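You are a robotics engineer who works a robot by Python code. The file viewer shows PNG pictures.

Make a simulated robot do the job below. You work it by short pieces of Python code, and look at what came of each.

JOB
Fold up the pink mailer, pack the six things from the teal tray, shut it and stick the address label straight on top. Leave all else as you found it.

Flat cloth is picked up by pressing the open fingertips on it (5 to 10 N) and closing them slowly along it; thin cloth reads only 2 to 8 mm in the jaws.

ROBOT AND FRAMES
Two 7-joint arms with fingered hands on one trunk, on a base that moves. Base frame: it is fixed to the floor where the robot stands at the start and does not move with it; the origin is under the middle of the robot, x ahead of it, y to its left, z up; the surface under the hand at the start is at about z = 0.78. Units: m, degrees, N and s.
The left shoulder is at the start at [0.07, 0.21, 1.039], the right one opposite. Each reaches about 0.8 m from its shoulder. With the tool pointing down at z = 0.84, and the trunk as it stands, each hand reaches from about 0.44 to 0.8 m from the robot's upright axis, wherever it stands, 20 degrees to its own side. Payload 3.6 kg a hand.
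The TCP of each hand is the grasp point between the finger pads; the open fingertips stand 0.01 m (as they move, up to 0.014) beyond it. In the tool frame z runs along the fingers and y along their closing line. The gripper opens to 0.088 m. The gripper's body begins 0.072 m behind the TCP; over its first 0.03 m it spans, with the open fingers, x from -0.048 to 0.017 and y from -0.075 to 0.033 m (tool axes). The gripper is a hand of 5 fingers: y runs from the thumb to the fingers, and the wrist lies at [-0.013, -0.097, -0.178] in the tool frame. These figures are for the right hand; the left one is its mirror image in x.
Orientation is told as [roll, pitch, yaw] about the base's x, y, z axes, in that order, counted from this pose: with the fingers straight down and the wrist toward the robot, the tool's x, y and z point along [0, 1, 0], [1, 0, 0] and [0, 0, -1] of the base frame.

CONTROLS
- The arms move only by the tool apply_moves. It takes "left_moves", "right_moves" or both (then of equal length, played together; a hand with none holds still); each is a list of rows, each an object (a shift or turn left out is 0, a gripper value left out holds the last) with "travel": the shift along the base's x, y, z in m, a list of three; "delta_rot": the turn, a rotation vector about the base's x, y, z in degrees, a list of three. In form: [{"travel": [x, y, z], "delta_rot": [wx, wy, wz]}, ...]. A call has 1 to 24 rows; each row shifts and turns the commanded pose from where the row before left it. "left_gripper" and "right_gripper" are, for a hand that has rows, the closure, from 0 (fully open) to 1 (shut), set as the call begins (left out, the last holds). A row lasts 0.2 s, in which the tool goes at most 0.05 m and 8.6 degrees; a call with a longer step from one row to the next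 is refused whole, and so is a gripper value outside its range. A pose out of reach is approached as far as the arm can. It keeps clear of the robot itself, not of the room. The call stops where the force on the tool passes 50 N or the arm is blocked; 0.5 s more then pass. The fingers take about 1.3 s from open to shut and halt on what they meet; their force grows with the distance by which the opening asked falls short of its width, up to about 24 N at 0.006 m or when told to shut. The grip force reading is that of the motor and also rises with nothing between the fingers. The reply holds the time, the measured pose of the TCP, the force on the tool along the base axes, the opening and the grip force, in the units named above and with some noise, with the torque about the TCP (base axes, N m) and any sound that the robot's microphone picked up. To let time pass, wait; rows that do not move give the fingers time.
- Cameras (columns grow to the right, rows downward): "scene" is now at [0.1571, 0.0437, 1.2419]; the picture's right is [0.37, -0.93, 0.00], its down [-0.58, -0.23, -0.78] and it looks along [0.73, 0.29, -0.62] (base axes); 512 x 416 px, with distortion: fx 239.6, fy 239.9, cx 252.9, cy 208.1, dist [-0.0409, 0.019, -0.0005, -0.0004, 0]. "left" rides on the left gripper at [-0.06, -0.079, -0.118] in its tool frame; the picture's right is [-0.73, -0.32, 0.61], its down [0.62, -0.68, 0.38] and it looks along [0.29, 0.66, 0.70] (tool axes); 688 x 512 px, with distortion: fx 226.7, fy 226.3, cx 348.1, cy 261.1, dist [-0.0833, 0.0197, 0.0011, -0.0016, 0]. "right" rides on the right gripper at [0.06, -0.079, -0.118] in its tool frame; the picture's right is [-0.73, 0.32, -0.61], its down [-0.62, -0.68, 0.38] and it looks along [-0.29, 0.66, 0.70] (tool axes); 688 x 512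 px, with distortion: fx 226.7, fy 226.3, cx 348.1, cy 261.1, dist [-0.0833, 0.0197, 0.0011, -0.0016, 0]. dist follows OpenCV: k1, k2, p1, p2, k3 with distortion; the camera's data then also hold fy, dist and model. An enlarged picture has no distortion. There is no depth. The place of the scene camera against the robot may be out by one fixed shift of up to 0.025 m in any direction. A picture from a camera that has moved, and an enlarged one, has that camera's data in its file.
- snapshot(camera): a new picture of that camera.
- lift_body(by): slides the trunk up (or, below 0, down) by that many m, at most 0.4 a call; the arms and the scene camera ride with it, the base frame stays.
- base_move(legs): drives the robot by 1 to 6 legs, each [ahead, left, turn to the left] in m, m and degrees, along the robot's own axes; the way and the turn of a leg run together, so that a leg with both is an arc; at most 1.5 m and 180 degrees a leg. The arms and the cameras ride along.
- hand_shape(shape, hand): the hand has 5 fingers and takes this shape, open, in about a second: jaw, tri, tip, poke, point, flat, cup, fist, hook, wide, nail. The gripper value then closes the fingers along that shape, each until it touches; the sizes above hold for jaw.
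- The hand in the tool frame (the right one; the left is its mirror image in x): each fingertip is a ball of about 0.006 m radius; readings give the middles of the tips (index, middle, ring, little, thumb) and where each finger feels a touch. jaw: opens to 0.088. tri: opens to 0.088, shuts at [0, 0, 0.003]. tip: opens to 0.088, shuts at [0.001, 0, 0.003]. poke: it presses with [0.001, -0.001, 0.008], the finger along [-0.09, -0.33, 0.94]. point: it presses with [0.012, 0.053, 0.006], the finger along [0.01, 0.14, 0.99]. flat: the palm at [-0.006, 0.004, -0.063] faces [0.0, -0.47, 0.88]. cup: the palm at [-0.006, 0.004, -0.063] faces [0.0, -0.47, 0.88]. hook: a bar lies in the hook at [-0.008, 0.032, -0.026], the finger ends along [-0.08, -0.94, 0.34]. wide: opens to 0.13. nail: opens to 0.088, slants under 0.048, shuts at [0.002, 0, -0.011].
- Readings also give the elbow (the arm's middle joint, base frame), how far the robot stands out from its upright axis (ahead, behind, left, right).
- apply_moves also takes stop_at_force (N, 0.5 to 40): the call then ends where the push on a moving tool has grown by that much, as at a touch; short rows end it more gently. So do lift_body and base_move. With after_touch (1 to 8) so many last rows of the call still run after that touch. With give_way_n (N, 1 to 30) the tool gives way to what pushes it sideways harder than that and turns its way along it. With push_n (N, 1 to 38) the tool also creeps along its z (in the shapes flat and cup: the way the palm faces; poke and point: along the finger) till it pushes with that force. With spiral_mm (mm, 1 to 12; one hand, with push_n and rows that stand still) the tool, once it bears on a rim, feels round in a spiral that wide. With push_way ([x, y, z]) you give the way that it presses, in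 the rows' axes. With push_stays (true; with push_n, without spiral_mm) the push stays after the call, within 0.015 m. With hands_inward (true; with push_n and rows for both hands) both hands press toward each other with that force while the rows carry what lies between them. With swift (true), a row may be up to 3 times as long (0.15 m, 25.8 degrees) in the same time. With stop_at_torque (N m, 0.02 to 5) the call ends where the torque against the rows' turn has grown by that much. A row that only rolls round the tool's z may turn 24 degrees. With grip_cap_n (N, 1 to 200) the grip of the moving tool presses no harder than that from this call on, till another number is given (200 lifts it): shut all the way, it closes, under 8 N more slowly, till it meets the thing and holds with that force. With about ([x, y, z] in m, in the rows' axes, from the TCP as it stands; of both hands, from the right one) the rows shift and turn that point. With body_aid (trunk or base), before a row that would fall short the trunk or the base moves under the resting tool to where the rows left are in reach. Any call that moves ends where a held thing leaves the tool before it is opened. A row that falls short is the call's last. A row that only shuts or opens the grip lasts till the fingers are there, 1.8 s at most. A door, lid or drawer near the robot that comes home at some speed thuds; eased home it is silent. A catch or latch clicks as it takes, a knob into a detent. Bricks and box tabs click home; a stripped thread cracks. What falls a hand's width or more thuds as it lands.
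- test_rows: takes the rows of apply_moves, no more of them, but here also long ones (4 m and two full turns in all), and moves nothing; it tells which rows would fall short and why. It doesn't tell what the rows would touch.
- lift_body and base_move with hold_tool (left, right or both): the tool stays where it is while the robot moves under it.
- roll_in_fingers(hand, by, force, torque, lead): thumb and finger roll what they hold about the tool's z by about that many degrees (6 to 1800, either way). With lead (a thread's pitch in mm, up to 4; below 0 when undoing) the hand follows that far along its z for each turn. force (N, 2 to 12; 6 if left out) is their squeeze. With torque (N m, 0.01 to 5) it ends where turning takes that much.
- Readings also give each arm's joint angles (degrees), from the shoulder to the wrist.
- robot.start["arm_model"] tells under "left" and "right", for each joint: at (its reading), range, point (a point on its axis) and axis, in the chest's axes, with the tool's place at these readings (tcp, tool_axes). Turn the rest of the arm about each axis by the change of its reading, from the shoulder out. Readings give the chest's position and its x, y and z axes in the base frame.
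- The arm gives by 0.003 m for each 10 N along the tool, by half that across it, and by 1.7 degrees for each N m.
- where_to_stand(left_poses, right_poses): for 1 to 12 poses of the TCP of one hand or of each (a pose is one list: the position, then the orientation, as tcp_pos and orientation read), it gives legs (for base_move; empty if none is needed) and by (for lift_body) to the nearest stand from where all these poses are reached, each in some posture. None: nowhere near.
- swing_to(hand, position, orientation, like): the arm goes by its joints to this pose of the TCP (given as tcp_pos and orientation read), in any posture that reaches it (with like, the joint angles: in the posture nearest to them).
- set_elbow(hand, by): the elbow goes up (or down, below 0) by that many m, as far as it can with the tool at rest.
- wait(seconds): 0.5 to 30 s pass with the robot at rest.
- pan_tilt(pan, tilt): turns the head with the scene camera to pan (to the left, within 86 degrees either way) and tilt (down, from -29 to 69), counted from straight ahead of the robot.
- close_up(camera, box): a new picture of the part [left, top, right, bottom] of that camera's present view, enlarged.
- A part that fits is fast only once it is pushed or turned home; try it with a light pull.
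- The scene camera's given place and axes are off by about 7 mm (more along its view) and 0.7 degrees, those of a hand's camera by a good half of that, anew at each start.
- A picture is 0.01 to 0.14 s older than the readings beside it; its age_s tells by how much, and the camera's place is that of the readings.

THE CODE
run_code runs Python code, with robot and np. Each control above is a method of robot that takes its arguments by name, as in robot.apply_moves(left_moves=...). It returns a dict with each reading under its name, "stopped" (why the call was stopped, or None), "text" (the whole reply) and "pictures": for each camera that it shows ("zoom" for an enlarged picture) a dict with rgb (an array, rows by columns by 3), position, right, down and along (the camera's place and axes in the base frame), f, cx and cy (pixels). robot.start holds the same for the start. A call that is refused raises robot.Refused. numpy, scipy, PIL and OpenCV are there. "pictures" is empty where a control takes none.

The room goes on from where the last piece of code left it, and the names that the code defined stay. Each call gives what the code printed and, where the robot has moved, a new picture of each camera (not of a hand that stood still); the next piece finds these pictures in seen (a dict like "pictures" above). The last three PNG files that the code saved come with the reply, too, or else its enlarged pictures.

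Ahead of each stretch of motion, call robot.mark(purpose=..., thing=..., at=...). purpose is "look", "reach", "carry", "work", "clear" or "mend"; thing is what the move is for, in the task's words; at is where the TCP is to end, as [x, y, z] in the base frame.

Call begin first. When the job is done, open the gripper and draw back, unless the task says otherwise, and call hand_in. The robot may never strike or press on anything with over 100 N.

Request:
begin()

```text
The code runs in /workdir/runs/start0.
time_s: 0.0
left_tcp_pos: [0.4374, 0.3461, 1.0792]
left_orientation: [0.0, 0.0, 0.1]
left_wrist_force: [0.4, 0.2, 0.6]
left_moment: [0.03, 0.01, 0.03]
left_opening: 0.0877
left_finger_force: 0.0
left_shape: jaw
left_fingertips: [[-0.0044, 0.0497, 0.0022], [0.0089, 0.0505, 0.0021], [0.023, 0.0504, -0.0001], [0.0361, 0.0484, -0.0168], [-0.0004, -0.0503, 0.0006]]
left_joint angles: [4.5, 115.0, 22.2, 113.7, 104.8, -70.5, 32.8]
left_elbow: [0.0873, 0.4827, 1.1803]
right_tcp_pos: [0.5678, 0.0231, 1.0731]
right_orientation: [0.1, 0.1, -0.1]
right_wrist_force: [0.4, -0.5, -0.9]
right_moment: [-0.01, 0.04, -0.05]
right_opening: 0.0875
right_finger_force: 0.0
right_shape: jaw
right_fingertips: [[0.0057, 0.0491, 0.0018], [-0.009, 0.0498, 0.0031], [-0.0227, 0.0499, -0.0002], [-0.0364, 0.0476, -0.0155], [0.0003, -0.0491, 0.0012]]
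right_joint angles: [123.5, 11.6, -97.9, 77.8, -91.7, 80.9, -113.4]
right_elbow: [0.3278, -0.2436, 1.2081]
trunk travel left (down, up): [-0.575, 0.365]
robot x, y, heading: [-0.0009, 0.0016, -0.2]
stands out: [0.632, 0.267, 0.562, 0.309]
chest position: [0.0032, 0.0011, 1.0399]
chest axes: [[1.0, 0.0, -0.0024], [0.0, 1.0, -0.0014], [0.0024, 0.0014, 1.0]]
head pan, tilt: [22.0, 38.2]
at 0 s; pictures: scene, right, left
```

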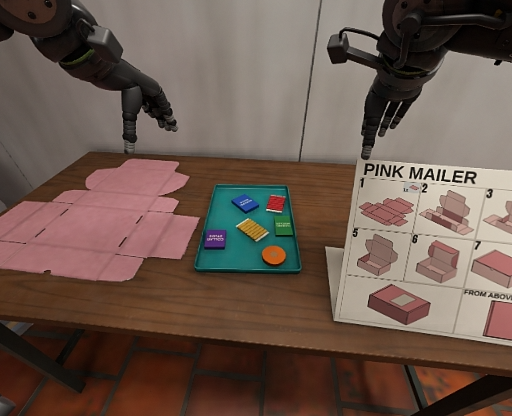

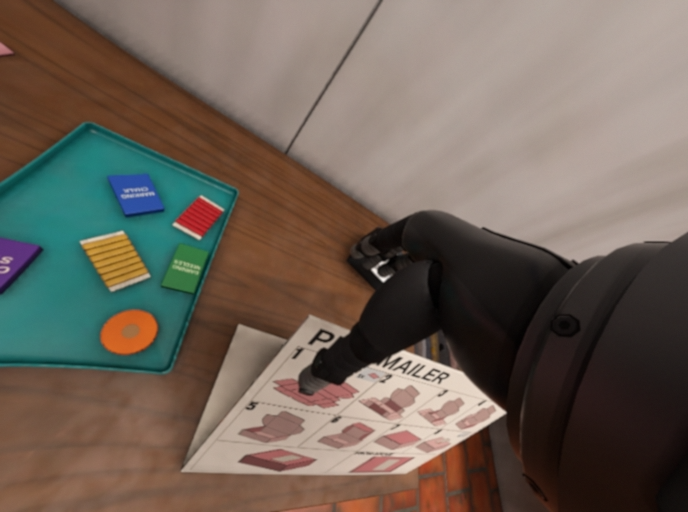

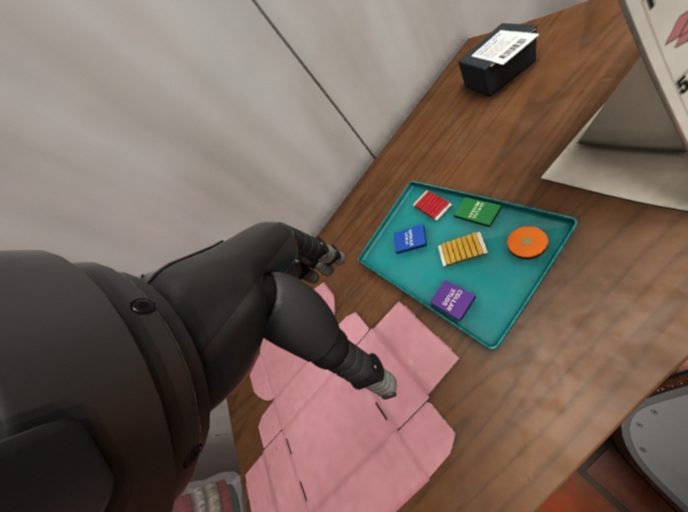

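```python
import os
from PIL import Image
print(os.getcwd(), robot.start.keys())
print(robot.start['arm_model'])
for k,v in robot.start['pictures'].items():
    print(k,{a:b for a,b in v.items() if a!='rgb'})
r=robot.close_up(camera='scene',box=[330,150,512,345])
print(r['text'])
r=robot.close_up(camera='scene',box=[0,140,210,300])
r=robot.close_up(camera='right',box=[230,310,510,480])
```

```text
/workdir/runs/start0 dict_keys(['stopped', 'text', 'time_s', 'left_tcp_pos', 'left_orientation', 'left_wrist_force', 'left_moment', 'left_opening', 'left_finger_force', 'left_shape', 'left_fingertips', 'left_joint angles', 'left_elbow', 'right_tcp_pos', 'right_orientation', 'right_wrist_force', 'right_moment', 'right_opening', 'right_finger_force', 'right_shape', 'right_fingertips', 'right_joint angles', 'right_elbow', 'trunk travel left (down, up)', 'robot x, y, heading', 'stands out', 'chest position', 'chest axes', 'head pan, tilt', 'pictures', 'arm_model'])
{'left': {'at': [4.51, 114.97, 22.23, 113.68, 104.83, -70.49, 32.79], 'range': [[-66.0, 170.0], [-23.0, 147.0], [-147.0, 147.0], [2.0, 144.0], [-164.0, 164.0], [-81.0, 81.0], [-172.0, 172.0]], 'point': [[0.0675, 0.1409, 0.0005], [0.0675, 0.2089, 0.0006], [0.0644, 0.2922, 0.0394], [0.0831, 0.4821, 0.1422], [0.1703, 0.4568, 0.1781], [0.3353, 0.3557, 0.2201], [0.3685, 0.3558, 0.1763]], 'axis': [[0.0, -1.0, -0.0014], [0.9967, -0.0001, 0.0811], [0.0342, -0.906, -0.422], [0.4451, 0.3918, -0.8052], [-0.8332, 0.5106, -0.2121], [-0.4311, -0.8401, -0.3292], [-0.6048, -0.0017, 0.7964]], 'slides': [False, False, False, False, False, False, False], 'tcp': [0.4328, 0.3435, 0.0426], 'tool_axes': [[-0.0003, 1.0, 0.0019], [1.0, 0.0003, 0.0037], [0.0037, 0.0019, -1.0]]}, 'right': {'at': [123.47, 11.6, -97.85, 77.82, -91.66, 80.86, -113.39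], 'range': [[-66.0, 170.0], [-23.0, 147.0], [-147.0, 147.0], [2.0, 144.0], [-164.0, 164.0], [-81.0, 81.0], [-172.0, 172.0]], 'point': [[0.0675, -0.1438, 0.0001], [0.0675, -0.2117, 0.0], [0.1426, -0.2303, 0.0499], [0.3248, -0.2454, 0.1662], [0.3846, -0.1727, 0.1921], [0.4654, 0.0067, 0.2143], [0.4987, 0.0068, 0.1705]], 'axis': [[0.0, -1.0, -0.0014], [0.5535, 0.0012, -0.8328], [0.8158, -0.2018, 0.5419], [-0.5255, 0.1327, 0.8404], [0.4083, 0.9059, 0.1122], [-0.731, 0.3981, -0.5543], [0.6047, 0.0015, -0.7964]], 'slides': [False, False, False, False, False, False, False], 'tcp': [0.563, 0.0197, 0.0369], 'tool_axes': [[0.0, 1.0, 0.0019], [1.0, 0.0, 0.0037], [0.0037, 0.0019, -1.0]]}}
scene {'position': array([0.1571, 0.0437, 1.2419]), 'right': array([ 3.744e-01, -9.273e-01,  4.000e-04]), 'down': array([-0.5752, -0.2326, -0.7842]), 'along': array([ 0.7273,  0.2934, -0.6205]), 'f': 239.6, 'cx': 252.9, 'cy': 208.1, 'fy': 239.9, 'dist': array([-0.0409,  0.019 , -0.0005, -0.0004,  0.    ]), 'model': 'radial', 'age_s': 0.044}
right {'position': array([0.4898, 0.083 , 1.1903]), 'right': array([ 0.3217, -0.7246,  0.6096]), 'down': array([-0.6822, -0.6238, -0.3814]), 'along': array([ 0.6566, -0.2931, -0.6949]), 'f': 226.7, 'cx': 348.1, 'cy': 261.1, 'fy': 226.3, 'dist': array([-0.0833,  0.0197,  0.0011, -0.0016,  0.    ]), 'model': 'radial', 'age_s': 0.04}
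left {'position': array([0.3589, 0.2862, 1.1965]), 'right': array([-0.3251, -0.7243, -0.6081]), 'down': array([-0.6817,  0.6251, -0.3801]), 'along': array([ 0.6554,  0.2909, -0.697 ]), 'f': 226.7, 'cx': 348.1, 'cy': 261.1, 'fy': 226.3, 'dist': array([-0.0833,  0.0197,  0.0011, -0.0016,  0.    ]), 'model': 'radial', 'age_s': 0.044}
2.09 times; it has an f, cx and cy of its own
at 0 s; pictures: 002_zoom.png, 003_zoom.png, 004_zoom.png
```

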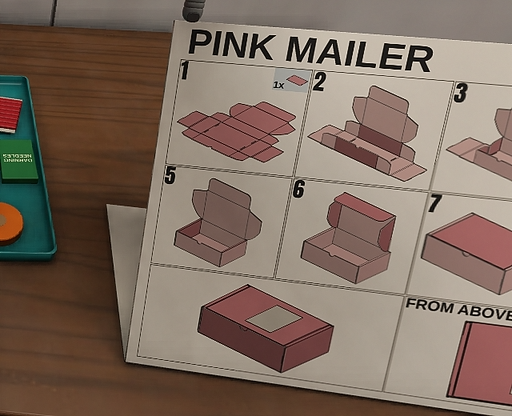

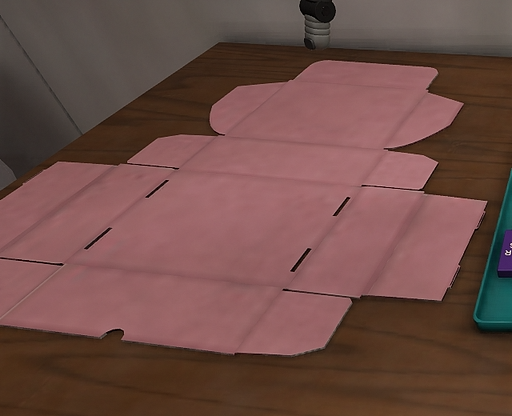

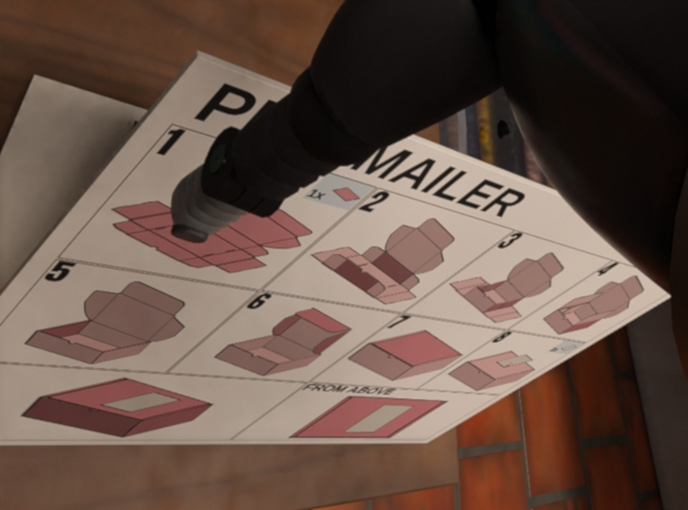

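```python
robot.mark(purpose="look", thing="instruction card of the pink mailer", at=[0.5678,0.0231,1.0731])
r=robot.pan_tilt(pan=-15,tilt=35)
print(r['text'])
```

```text
time_s: 1.4
left_tcp_pos: [0.4374, 0.3464, 1.0794]
left_orientation: [-0.1, 0.0, 0.1]
left_wrist_force: [-0.2, 0.2, 0.2]
left_moment: [-0.02, 0.02, -0.03]
left_opening: 0.0877
left_finger_force: 0.1
left_shape: jaw
left_fingertips: [[-0.0044, 0.0497, 0.0022], [0.0089, 0.0505, 0.0021], [0.023, 0.0504, -0.0001], [0.0361, 0.0484, -0.0168], [-0.0004, -0.0503, 0.0006]]
left_joint angles: [4.5, 115.0, 22.2, 113.6, 104.9, -70.5, 32.7]
left_elbow: [0.0873, 0.4827, 1.1803]
right_tcp_pos: [0.5675, 0.0227, 1.0733]
right_orientation: [0.0, 0.1, -0.1]
right_wrist_force: [0.8, -0.3, 0.8]
right_moment: [0.0, 0.01, -0.02]
right_opening: 0.0875
right_finger_force: 0.1
right_shape: jaw
right_fingertips: [[0.0057, 0.0491, 0.0018], [-0.009, 0.0498, 0.0031], [-0.0227, 0.0499, -0.0002], [-0.0364, 0.0476, -0.0155], [0.0003, -0.0491, 0.0012]]
right_joint angles: [123.5, 11.6, -97.8, 77.8, -91.6, 80.9, -113.4]
right_elbow: [0.3278, -0.2436, 1.2081]
trunk travel left (down, up): [-0.575, 0.365]
robot x, y, heading: [-0.0009, 0.0016, -0.2]
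stands out: [0.632, 0.267, 0.562, 0.309]
chest position: [0.0032, 0.0011, 1.0399]
chest axes: [[1.0, 0.0, -0.0024], [0.0, 1.0, -0.0014], [0.0024, 0.0014, 1.0]]
head pan, tilt: [-15.0, 35.1]
at 1 s; pictures: scene
```

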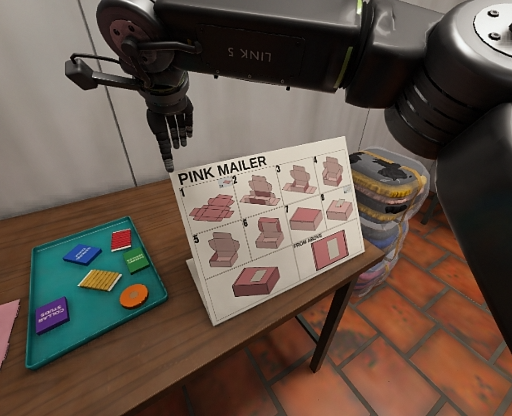

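```python
import cv2
def zoom(cam,box,name=None,scale=2):
    r=robot.close_up(camera=cam,box=box)
    p=r['pictures']['zoom']
    im=Image.fromarray(p['rgb'])
    if name:
        im.resize((im.width*scale,im.height*scale),Image.LANCZOS).save(name)
    return p
p=zoom('scene',[178,165,282,250],'a.png')
p=zoom('scene',[268,145,364,228],'b.png')
p=zoom('scene',[222,215,356,320],'c.png')
```

```text
at 1 s; pictures: a.png, b.png, c.png
```

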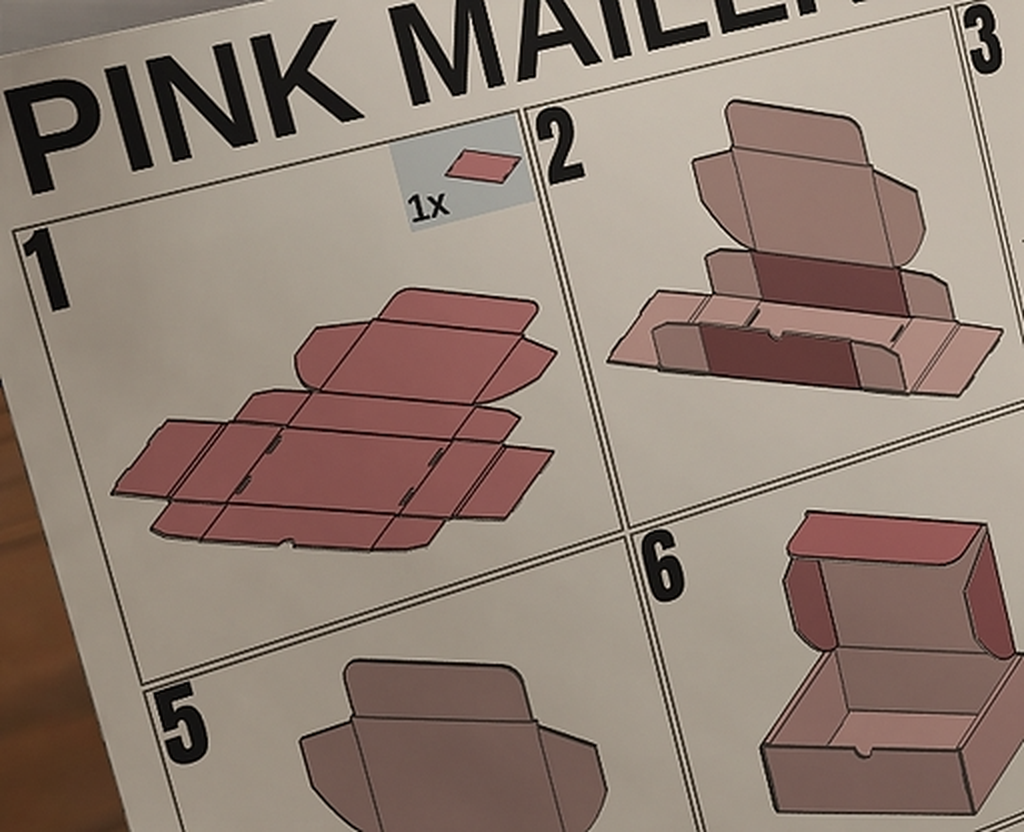

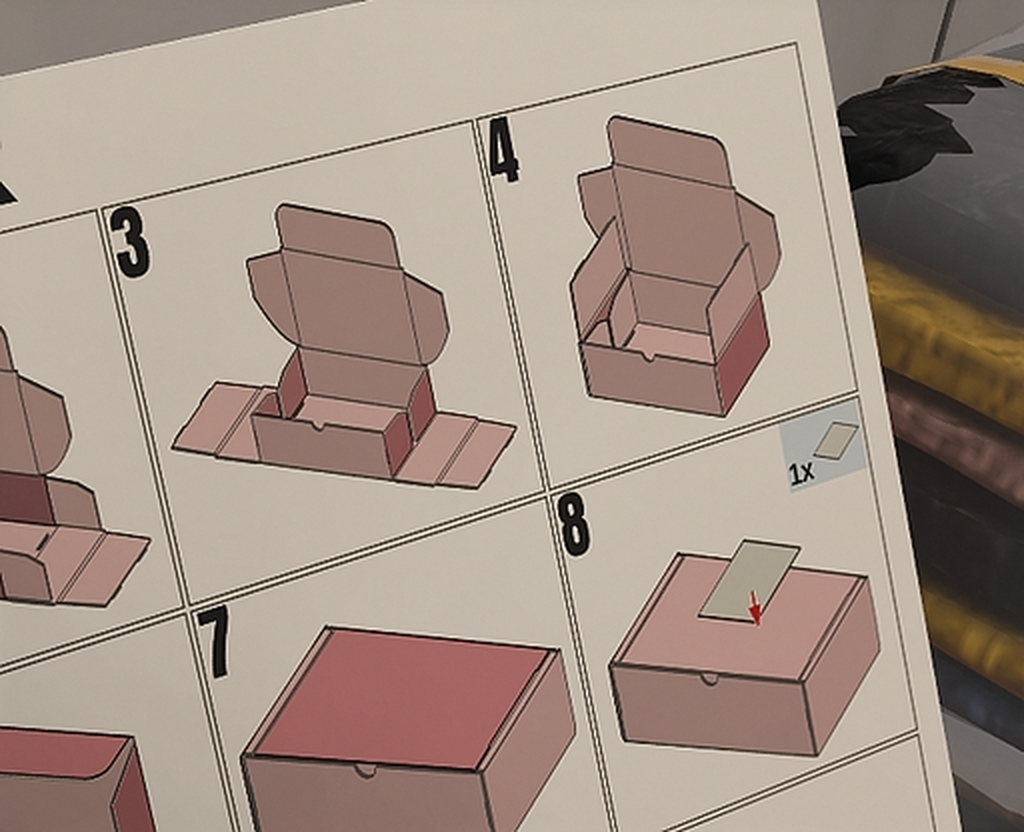

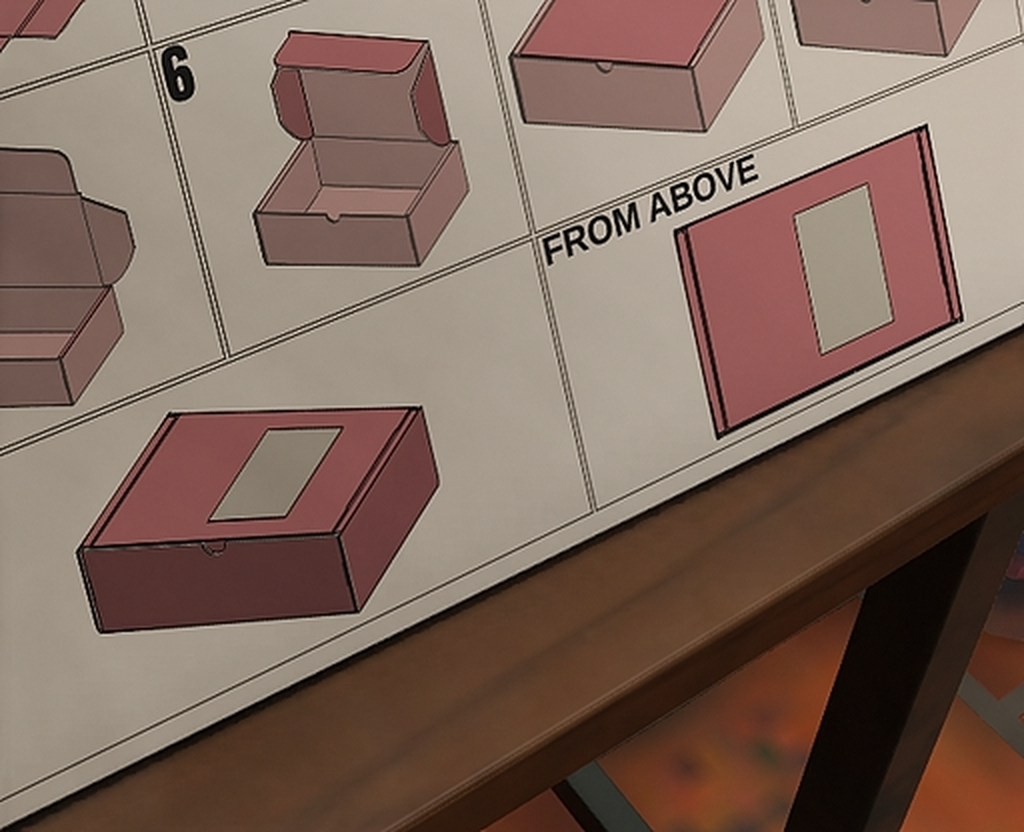

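```python
ptop=zoom('scene',[295,215,360,280],'a.png')
p=zoom('left',[440,10,560,110],'b.png',1)
plabel0=p
p=zoom('scene',[190,215,292,285],'c.png')
S1=robot.snapshot(camera='scene')['pictures']['scene']
```

```text
at 1 s; pictures: a.png, b.png, c.png
```

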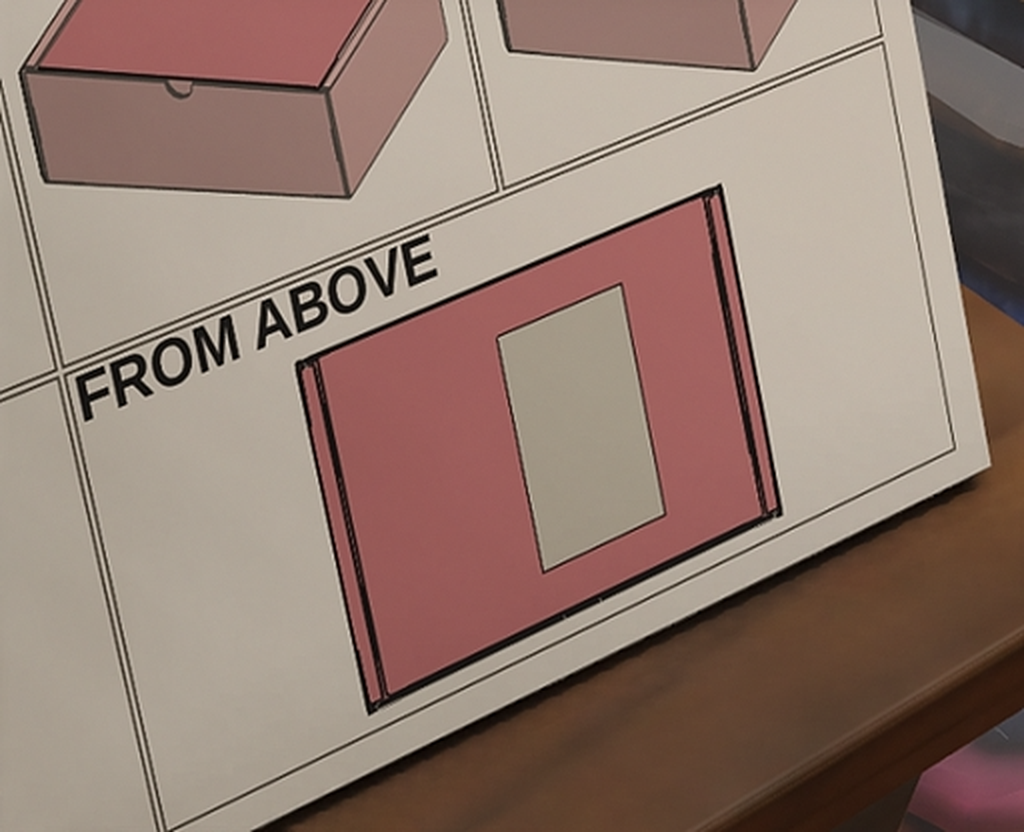

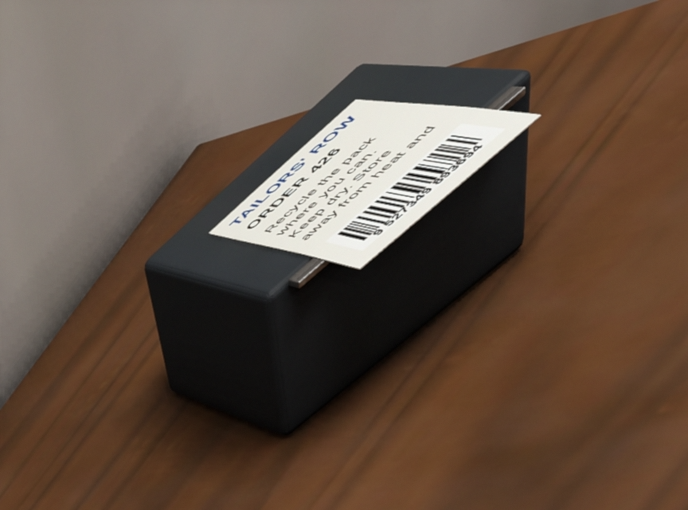

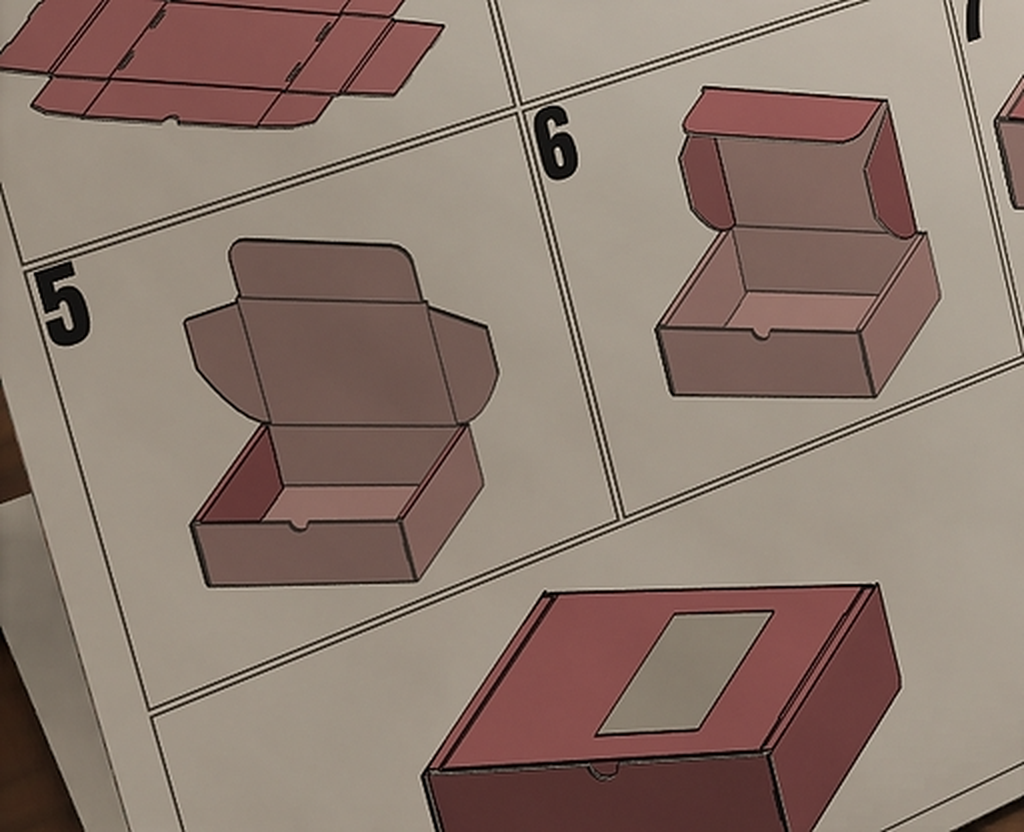

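```python
robot.mark(purpose="look", thing="pink mailer", at=[0.5678,0.0231,1.0731])
r=robot.pan_tilt(pan=55,tilt=38)
S2=r['pictures']['scene'] if 'scene' in r['pictures'] else robot.snapshot(camera='scene')['pictures']['scene']
def undist(p,uv):
    uv=np.array(uv,float).reshape(-1,1,2)
    K=np.array([[p['f'],0,p['cx']],[0,p.get('fy',p['f']),p['cy']],[0,0,1]])
    d=np.array(p.get('dist',np.zeros(5)),float)
    return cv2.undistortPointsIter(uv,K,d,None,None,(cv2.TERM_CRITERIA_COUNT|cv2.TERM_CRITERIA_EPS,50,1e-9)).reshape(-1,2)
def rays(p,uv):
    n=undist(p,uv)
    d=n[:,:1]*p['right']+n[:,1:]*p['down']+p['along']
    return d/np.linalg.norm(d,axis=1)[:,None]
def onz(p,uv,z):
    d=rays(p,uv); t=(z-p['position'][2])/d[:,2]
    return p['position']+d*t[:,None]
def proj(p,P):
    P=np.array(P,float).reshape(-1,3)-p['position']
    X=np.stack([P@p['right'],P@p['down'],P@p['along']],1)
    x=X[:,0]/X[:,2];y=X[:,1]/X[:,2]
    k1,k2,p1,p2,k3=p.get('dist',np.zeros(5))
    r2=x*x+y*y; s=1+k1*r2+k2*r2*r2+k3*r2**3
    xd=x*s+2*p1*x*y+p2*(r2+2*x*x); yd=y*s+p1*(r2+2*y*y)+2*p2*x*y
    return np.stack([xd*p['f']+p['cx'],yd*p.get('fy',p['f'])+p['cy']],1)
def ortho(p,x0,x1,y0,y1,z,res=0.001,name=None,grid=0.05):
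    # picture: up = +x, left=+y
    xs=np.arange(x1,x0,-res); ys=np.arange(y1,y0,-res)
    X,Y=np.meshgrid(xs,ys,indexing='ij')
    P=np.stack([X.ravel(),Y.ravel(),np.full(X.size,z)],1)
    uv=proj(p,P).astype(np.float32)
    im=cv2.remap(p['rgb'],uv[:,0].reshape(X.shape),uv[:,1].reshape(X.shape),cv2.INTER_CUBIC)
    im=np.ascontiguousarray(im)
    if grid:
        for g in np.arange(np.ceil(x0/grid)*grid,x1,grid):
            i=int(round((x1-g)/res)); cv2.line(im,(0,i),(8,i),(255,255,0),1); cv2.putText(im,'%.2f'%g,(10,i+4),0,0.4,(255,255,0),1)
        for g in np.arange(np.ceil(y0/grid)*grid,y1,grid):
            j=int(round((y1-g)/res)); cv2.line(im,(j,0),(j,8),(255,255,0),1); cv2.putText(im,'%.2f'%g,(j-14,20),0,0.4,(255,255,0),1)
    if name: Image.fromarray(im).save(name)
    return im
ortho(S2,0.2,1.1,0.0,1.1,0.78,0.001,'a.png');
ortho(robot.start['pictures']['scene'],0.2,1.1,-0.2,0.9,0.78,0.001,'b.png');
ortho(robot.start['pictures']['left'],0.2,1.1,-0.3,0.8,0.78,0.001,'c.png');
```

```text
at 3 s; pictures: scene, a.png, b.png, c.png
```

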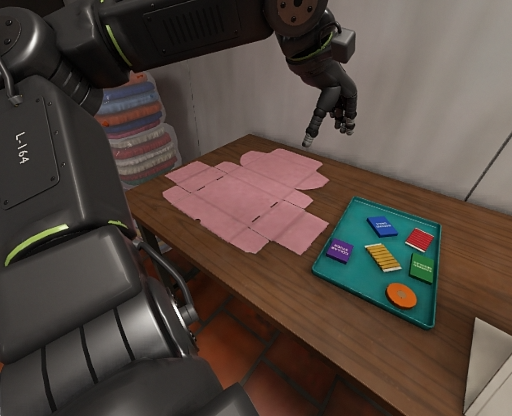

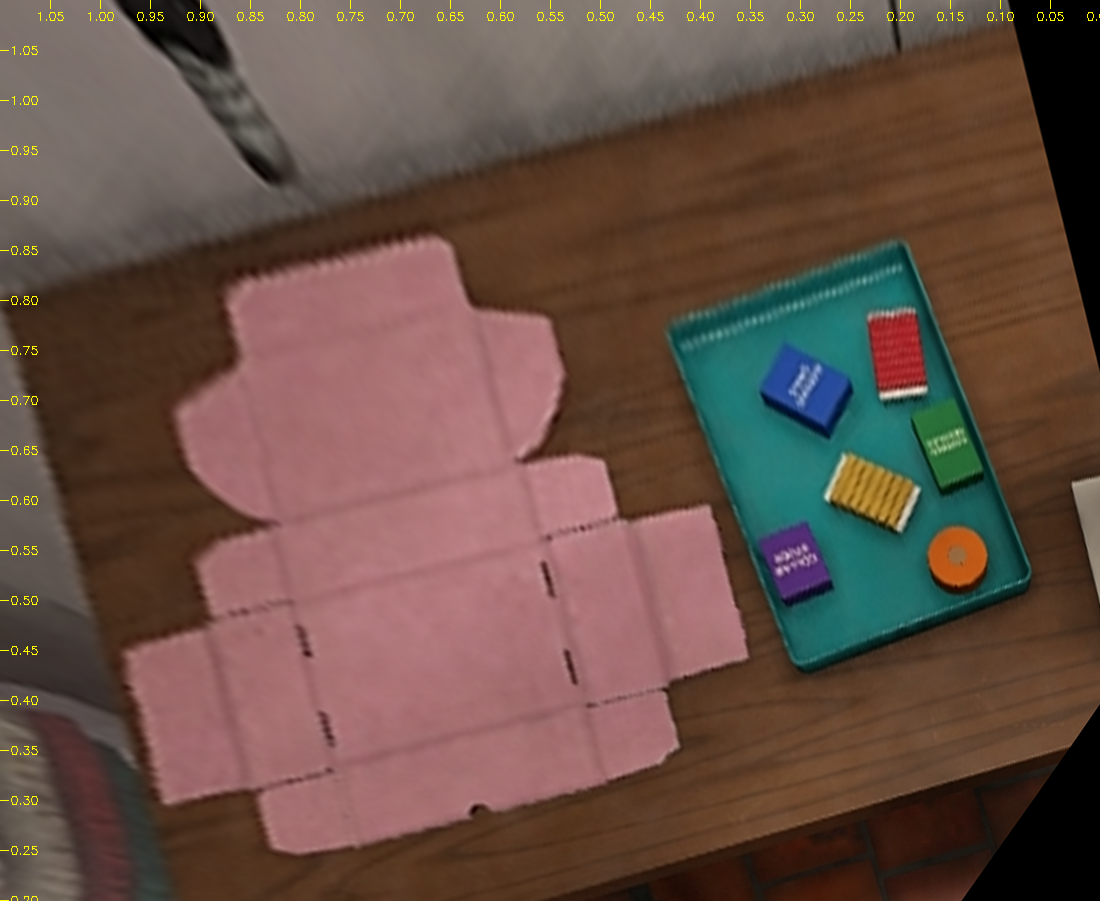

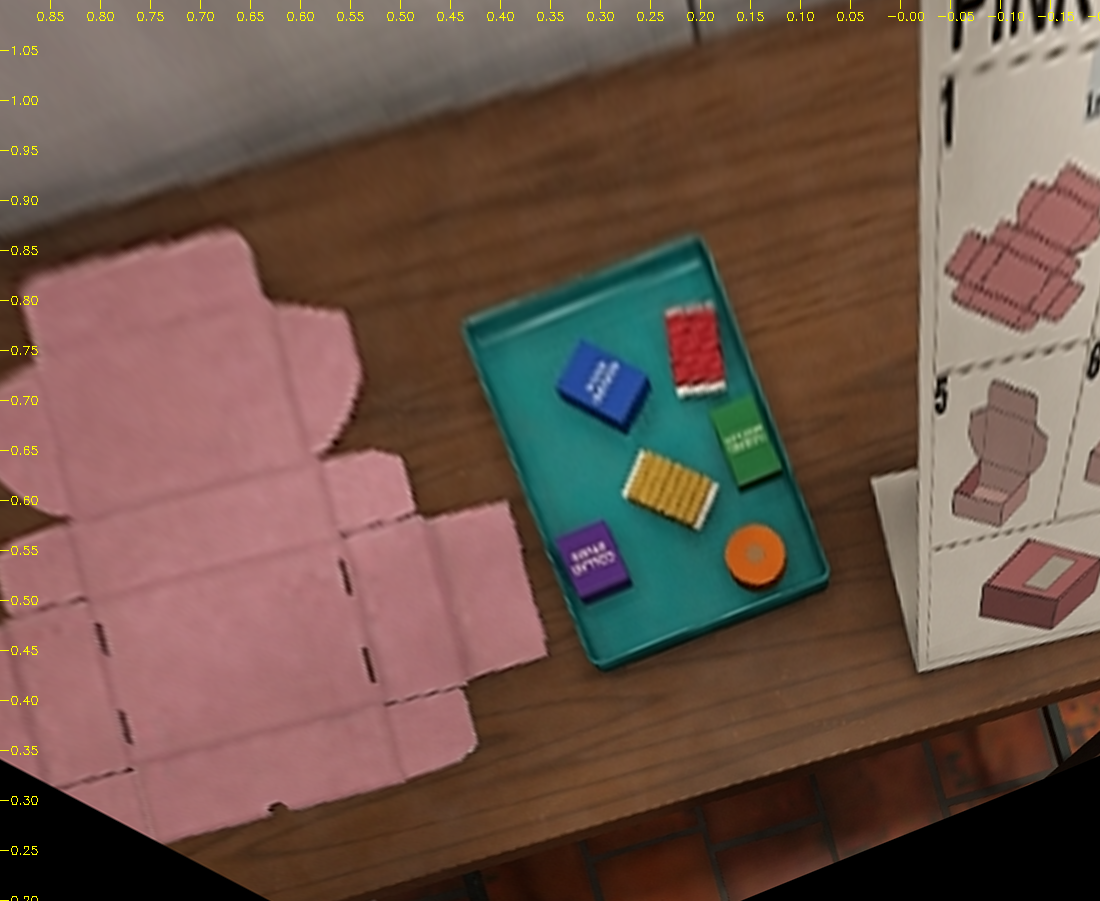

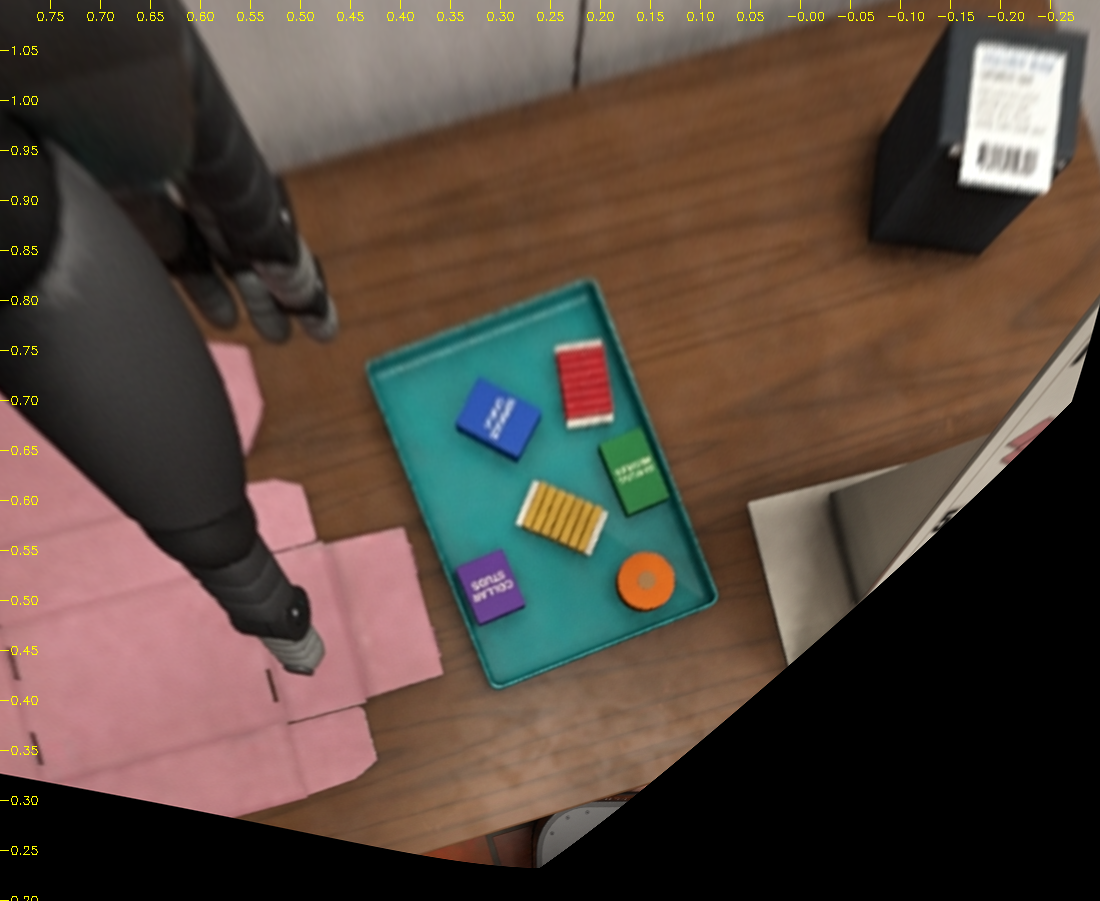

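```python
import time
pa=zoom('scene',[230,190,340,270],'a.png')
pb=zoom('scene',[155,150,255,235],'b.png')
pc=zoom('left',[340,290,480,500],'c.png',2)
```

```text
at 3 s; pictures: a.png, b.png, c.png
```

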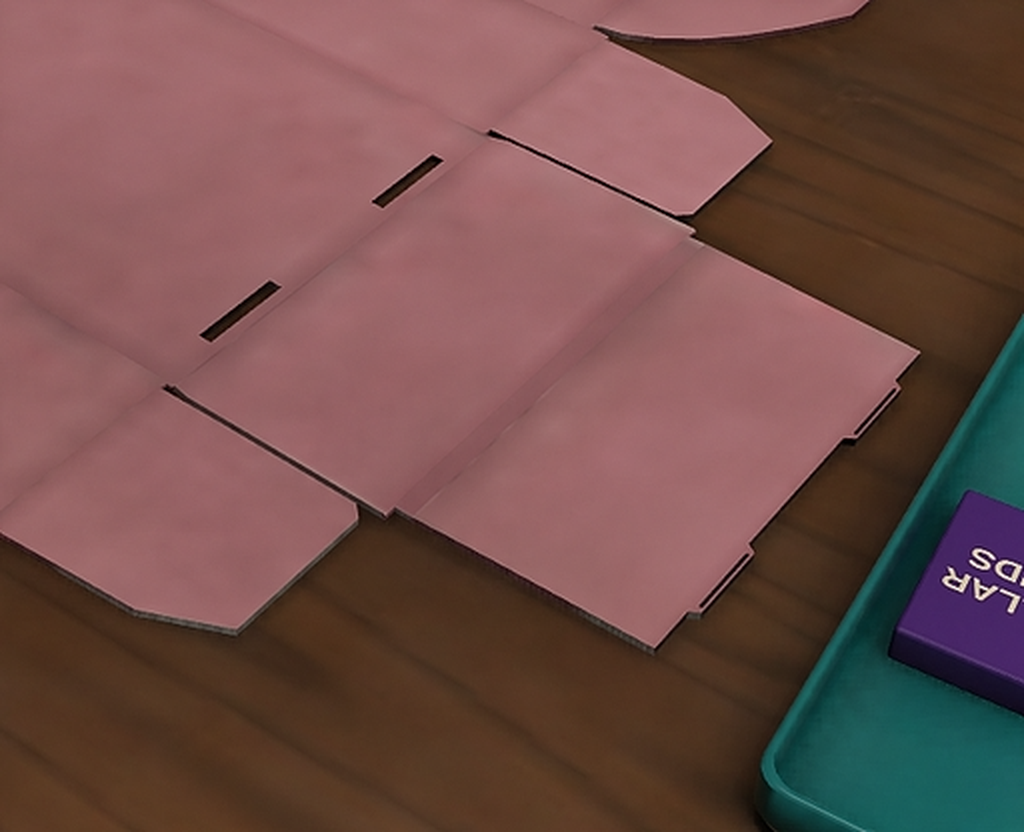

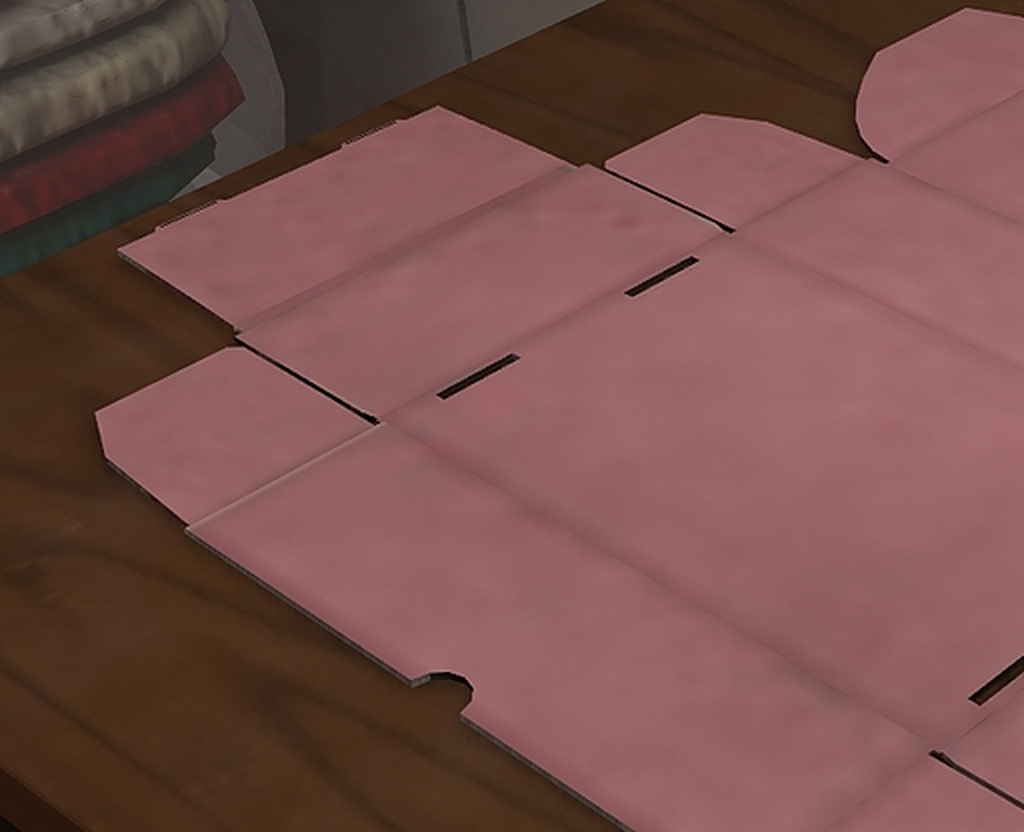

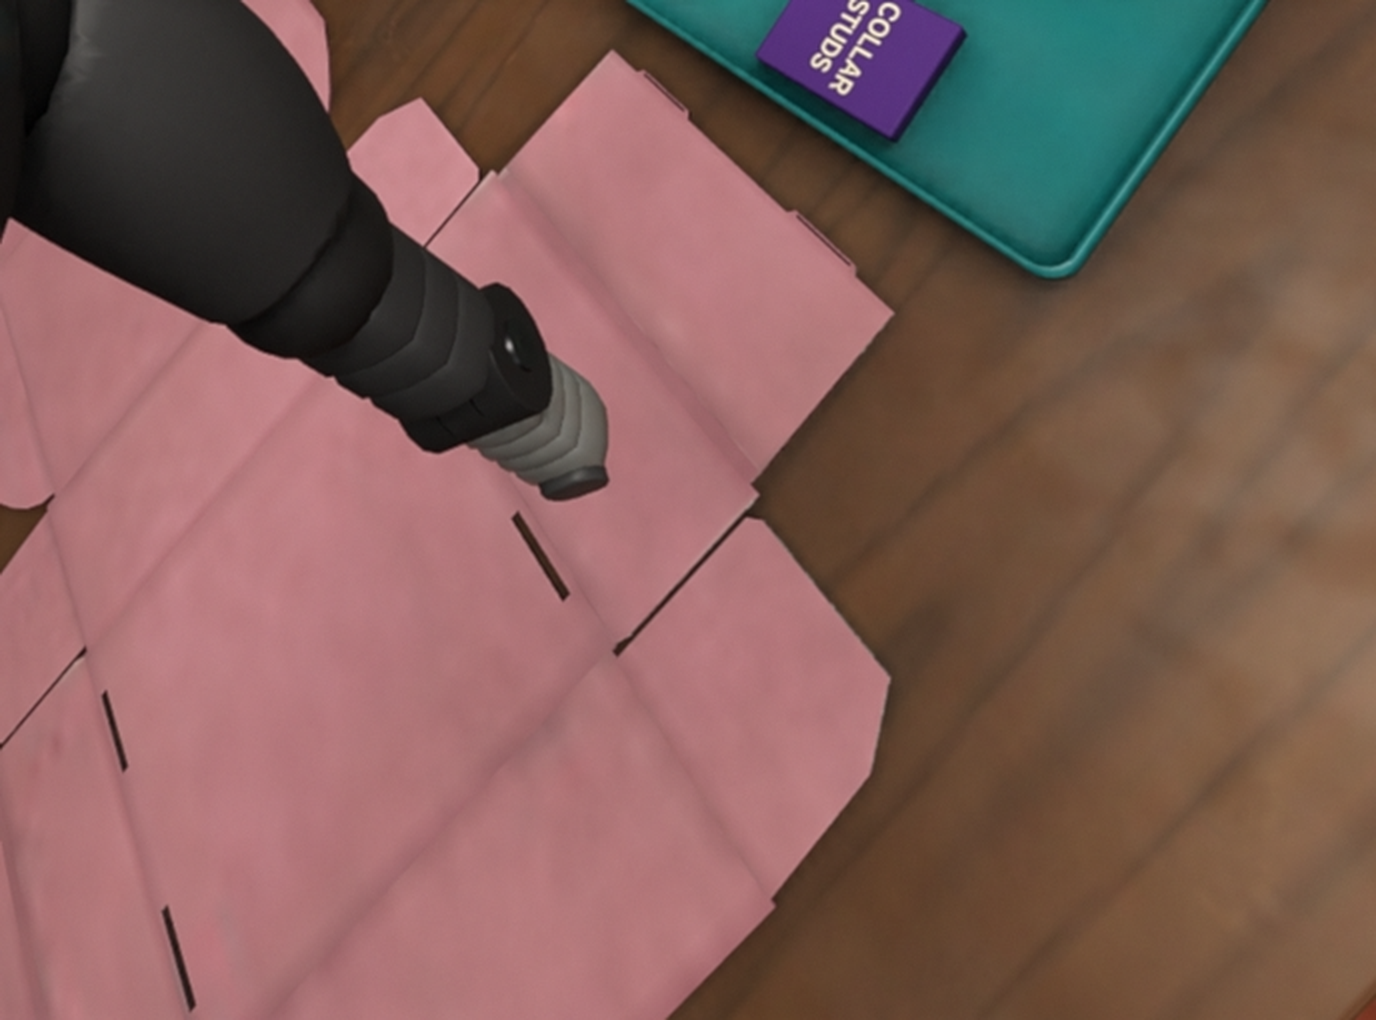

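```python
from scipy.optimize import least_squares
from scipy.spatial.transform import Rotation as Rot
L0=robot.start['pictures']['left'];R0=robot.start['pictures']['right'];S0=robot.start['pictures']['scene']
# enlarged views of the shared area
zs={}
zs['L1']=zoom('left',[350,170,590,350]); zs['R1']=zoom('right',[0,110,300,380])
zs['S2']=zoom('scene',[300,185,460,335])
for k,n in zip(['L1','R1','S2'],'abc'):
    Image.fromarray(zs[k]['rgb']).resize((zs[k]['rgb'].shape[1]*2,zs[k]['rgb'].shape[0]*2),Image.LANCZOS).save(n+'.png')
    print(k,{a:b for a,b in zs[k].items() if a!='rgb'},zs[k]['rgb'].shape)
print({a:b for a,b in S1.items() if a!='rgb'});print({a:b for a,b in S2.items() if a!='rgb'})
```

```text
L1 {'position': array([0.3591, 0.2866, 1.1968]), 'right': array([-0.3258, -0.7248, -0.6071]), 'down': array([-0.6821,  0.6247, -0.3799]), 'along': array([ 0.6546,  0.2904, -0.698 ]), 'f': 585.8, 'cx': -1.7, 'cy': 259.3, 'age_s': 0.023} (510, 688, 3)
R1 {'position': array([0.4897, 0.0831, 1.1902]), 'right': array([ 0.3223, -0.724 ,  0.6099]), 'down': array([-0.6826, -0.6241, -0.3801]), 'along': array([ 0.6559, -0.2938, -0.6953]), 'f': 396.1, 'cx': 684.9, 'cy': 287.0, 'age_s': 0.018} (510, 688, 3)
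S2 {'position': array([0.1176, 0.0936, 1.2422]), 'right': array([ 0.818 , -0.5753, -0.0011]), 'down': array([-0.3564, -0.5051, -0.786 ]), 'along': array([ 0.4516,  0.6434, -0.6182]), 'f': 649.8, 'cx': -95.8, 'cy': 63.7, 'age_s': 0.023} (416, 512, 3)
{'position': array([ 0.1642, -0.0283,  1.2482]), 'right': array([-0.2596, -0.9657,  0.0019]), 'down': array([-0.5568,  0.148 , -0.8173]), 'along': array([ 0.789 , -0.2132, -0.5762]), 'f': 239.6, 'cx': 252.9, 'cy': 208.1, 'fy': 239.9, 'dist': array([-0.0409,  0.019 , -0.0005, -0.0004,  0.    ]), 'model': 'radial', 'age_s': 0.043}
{'position': array([0.1176, 0.0936, 1.2422]), 'right': array([ 0.818 , -0.5753, -0.0011]), 'down': array([-0.3564, -0.5051, -0.786 ]), 'along': array([ 0.4516,  0.6434, -0.6182]), 'f': 239.6, 'cx': 252.9, 'cy': 208.1, 'fy': 239.9, 'dist': array([-0.0409,  0.019 , -0.0005, -0.0004,  0.    ]), 'model': 'radial', 'age_s': 0.023}
at 3 s; pictures: a.png, b.png, c.png
```

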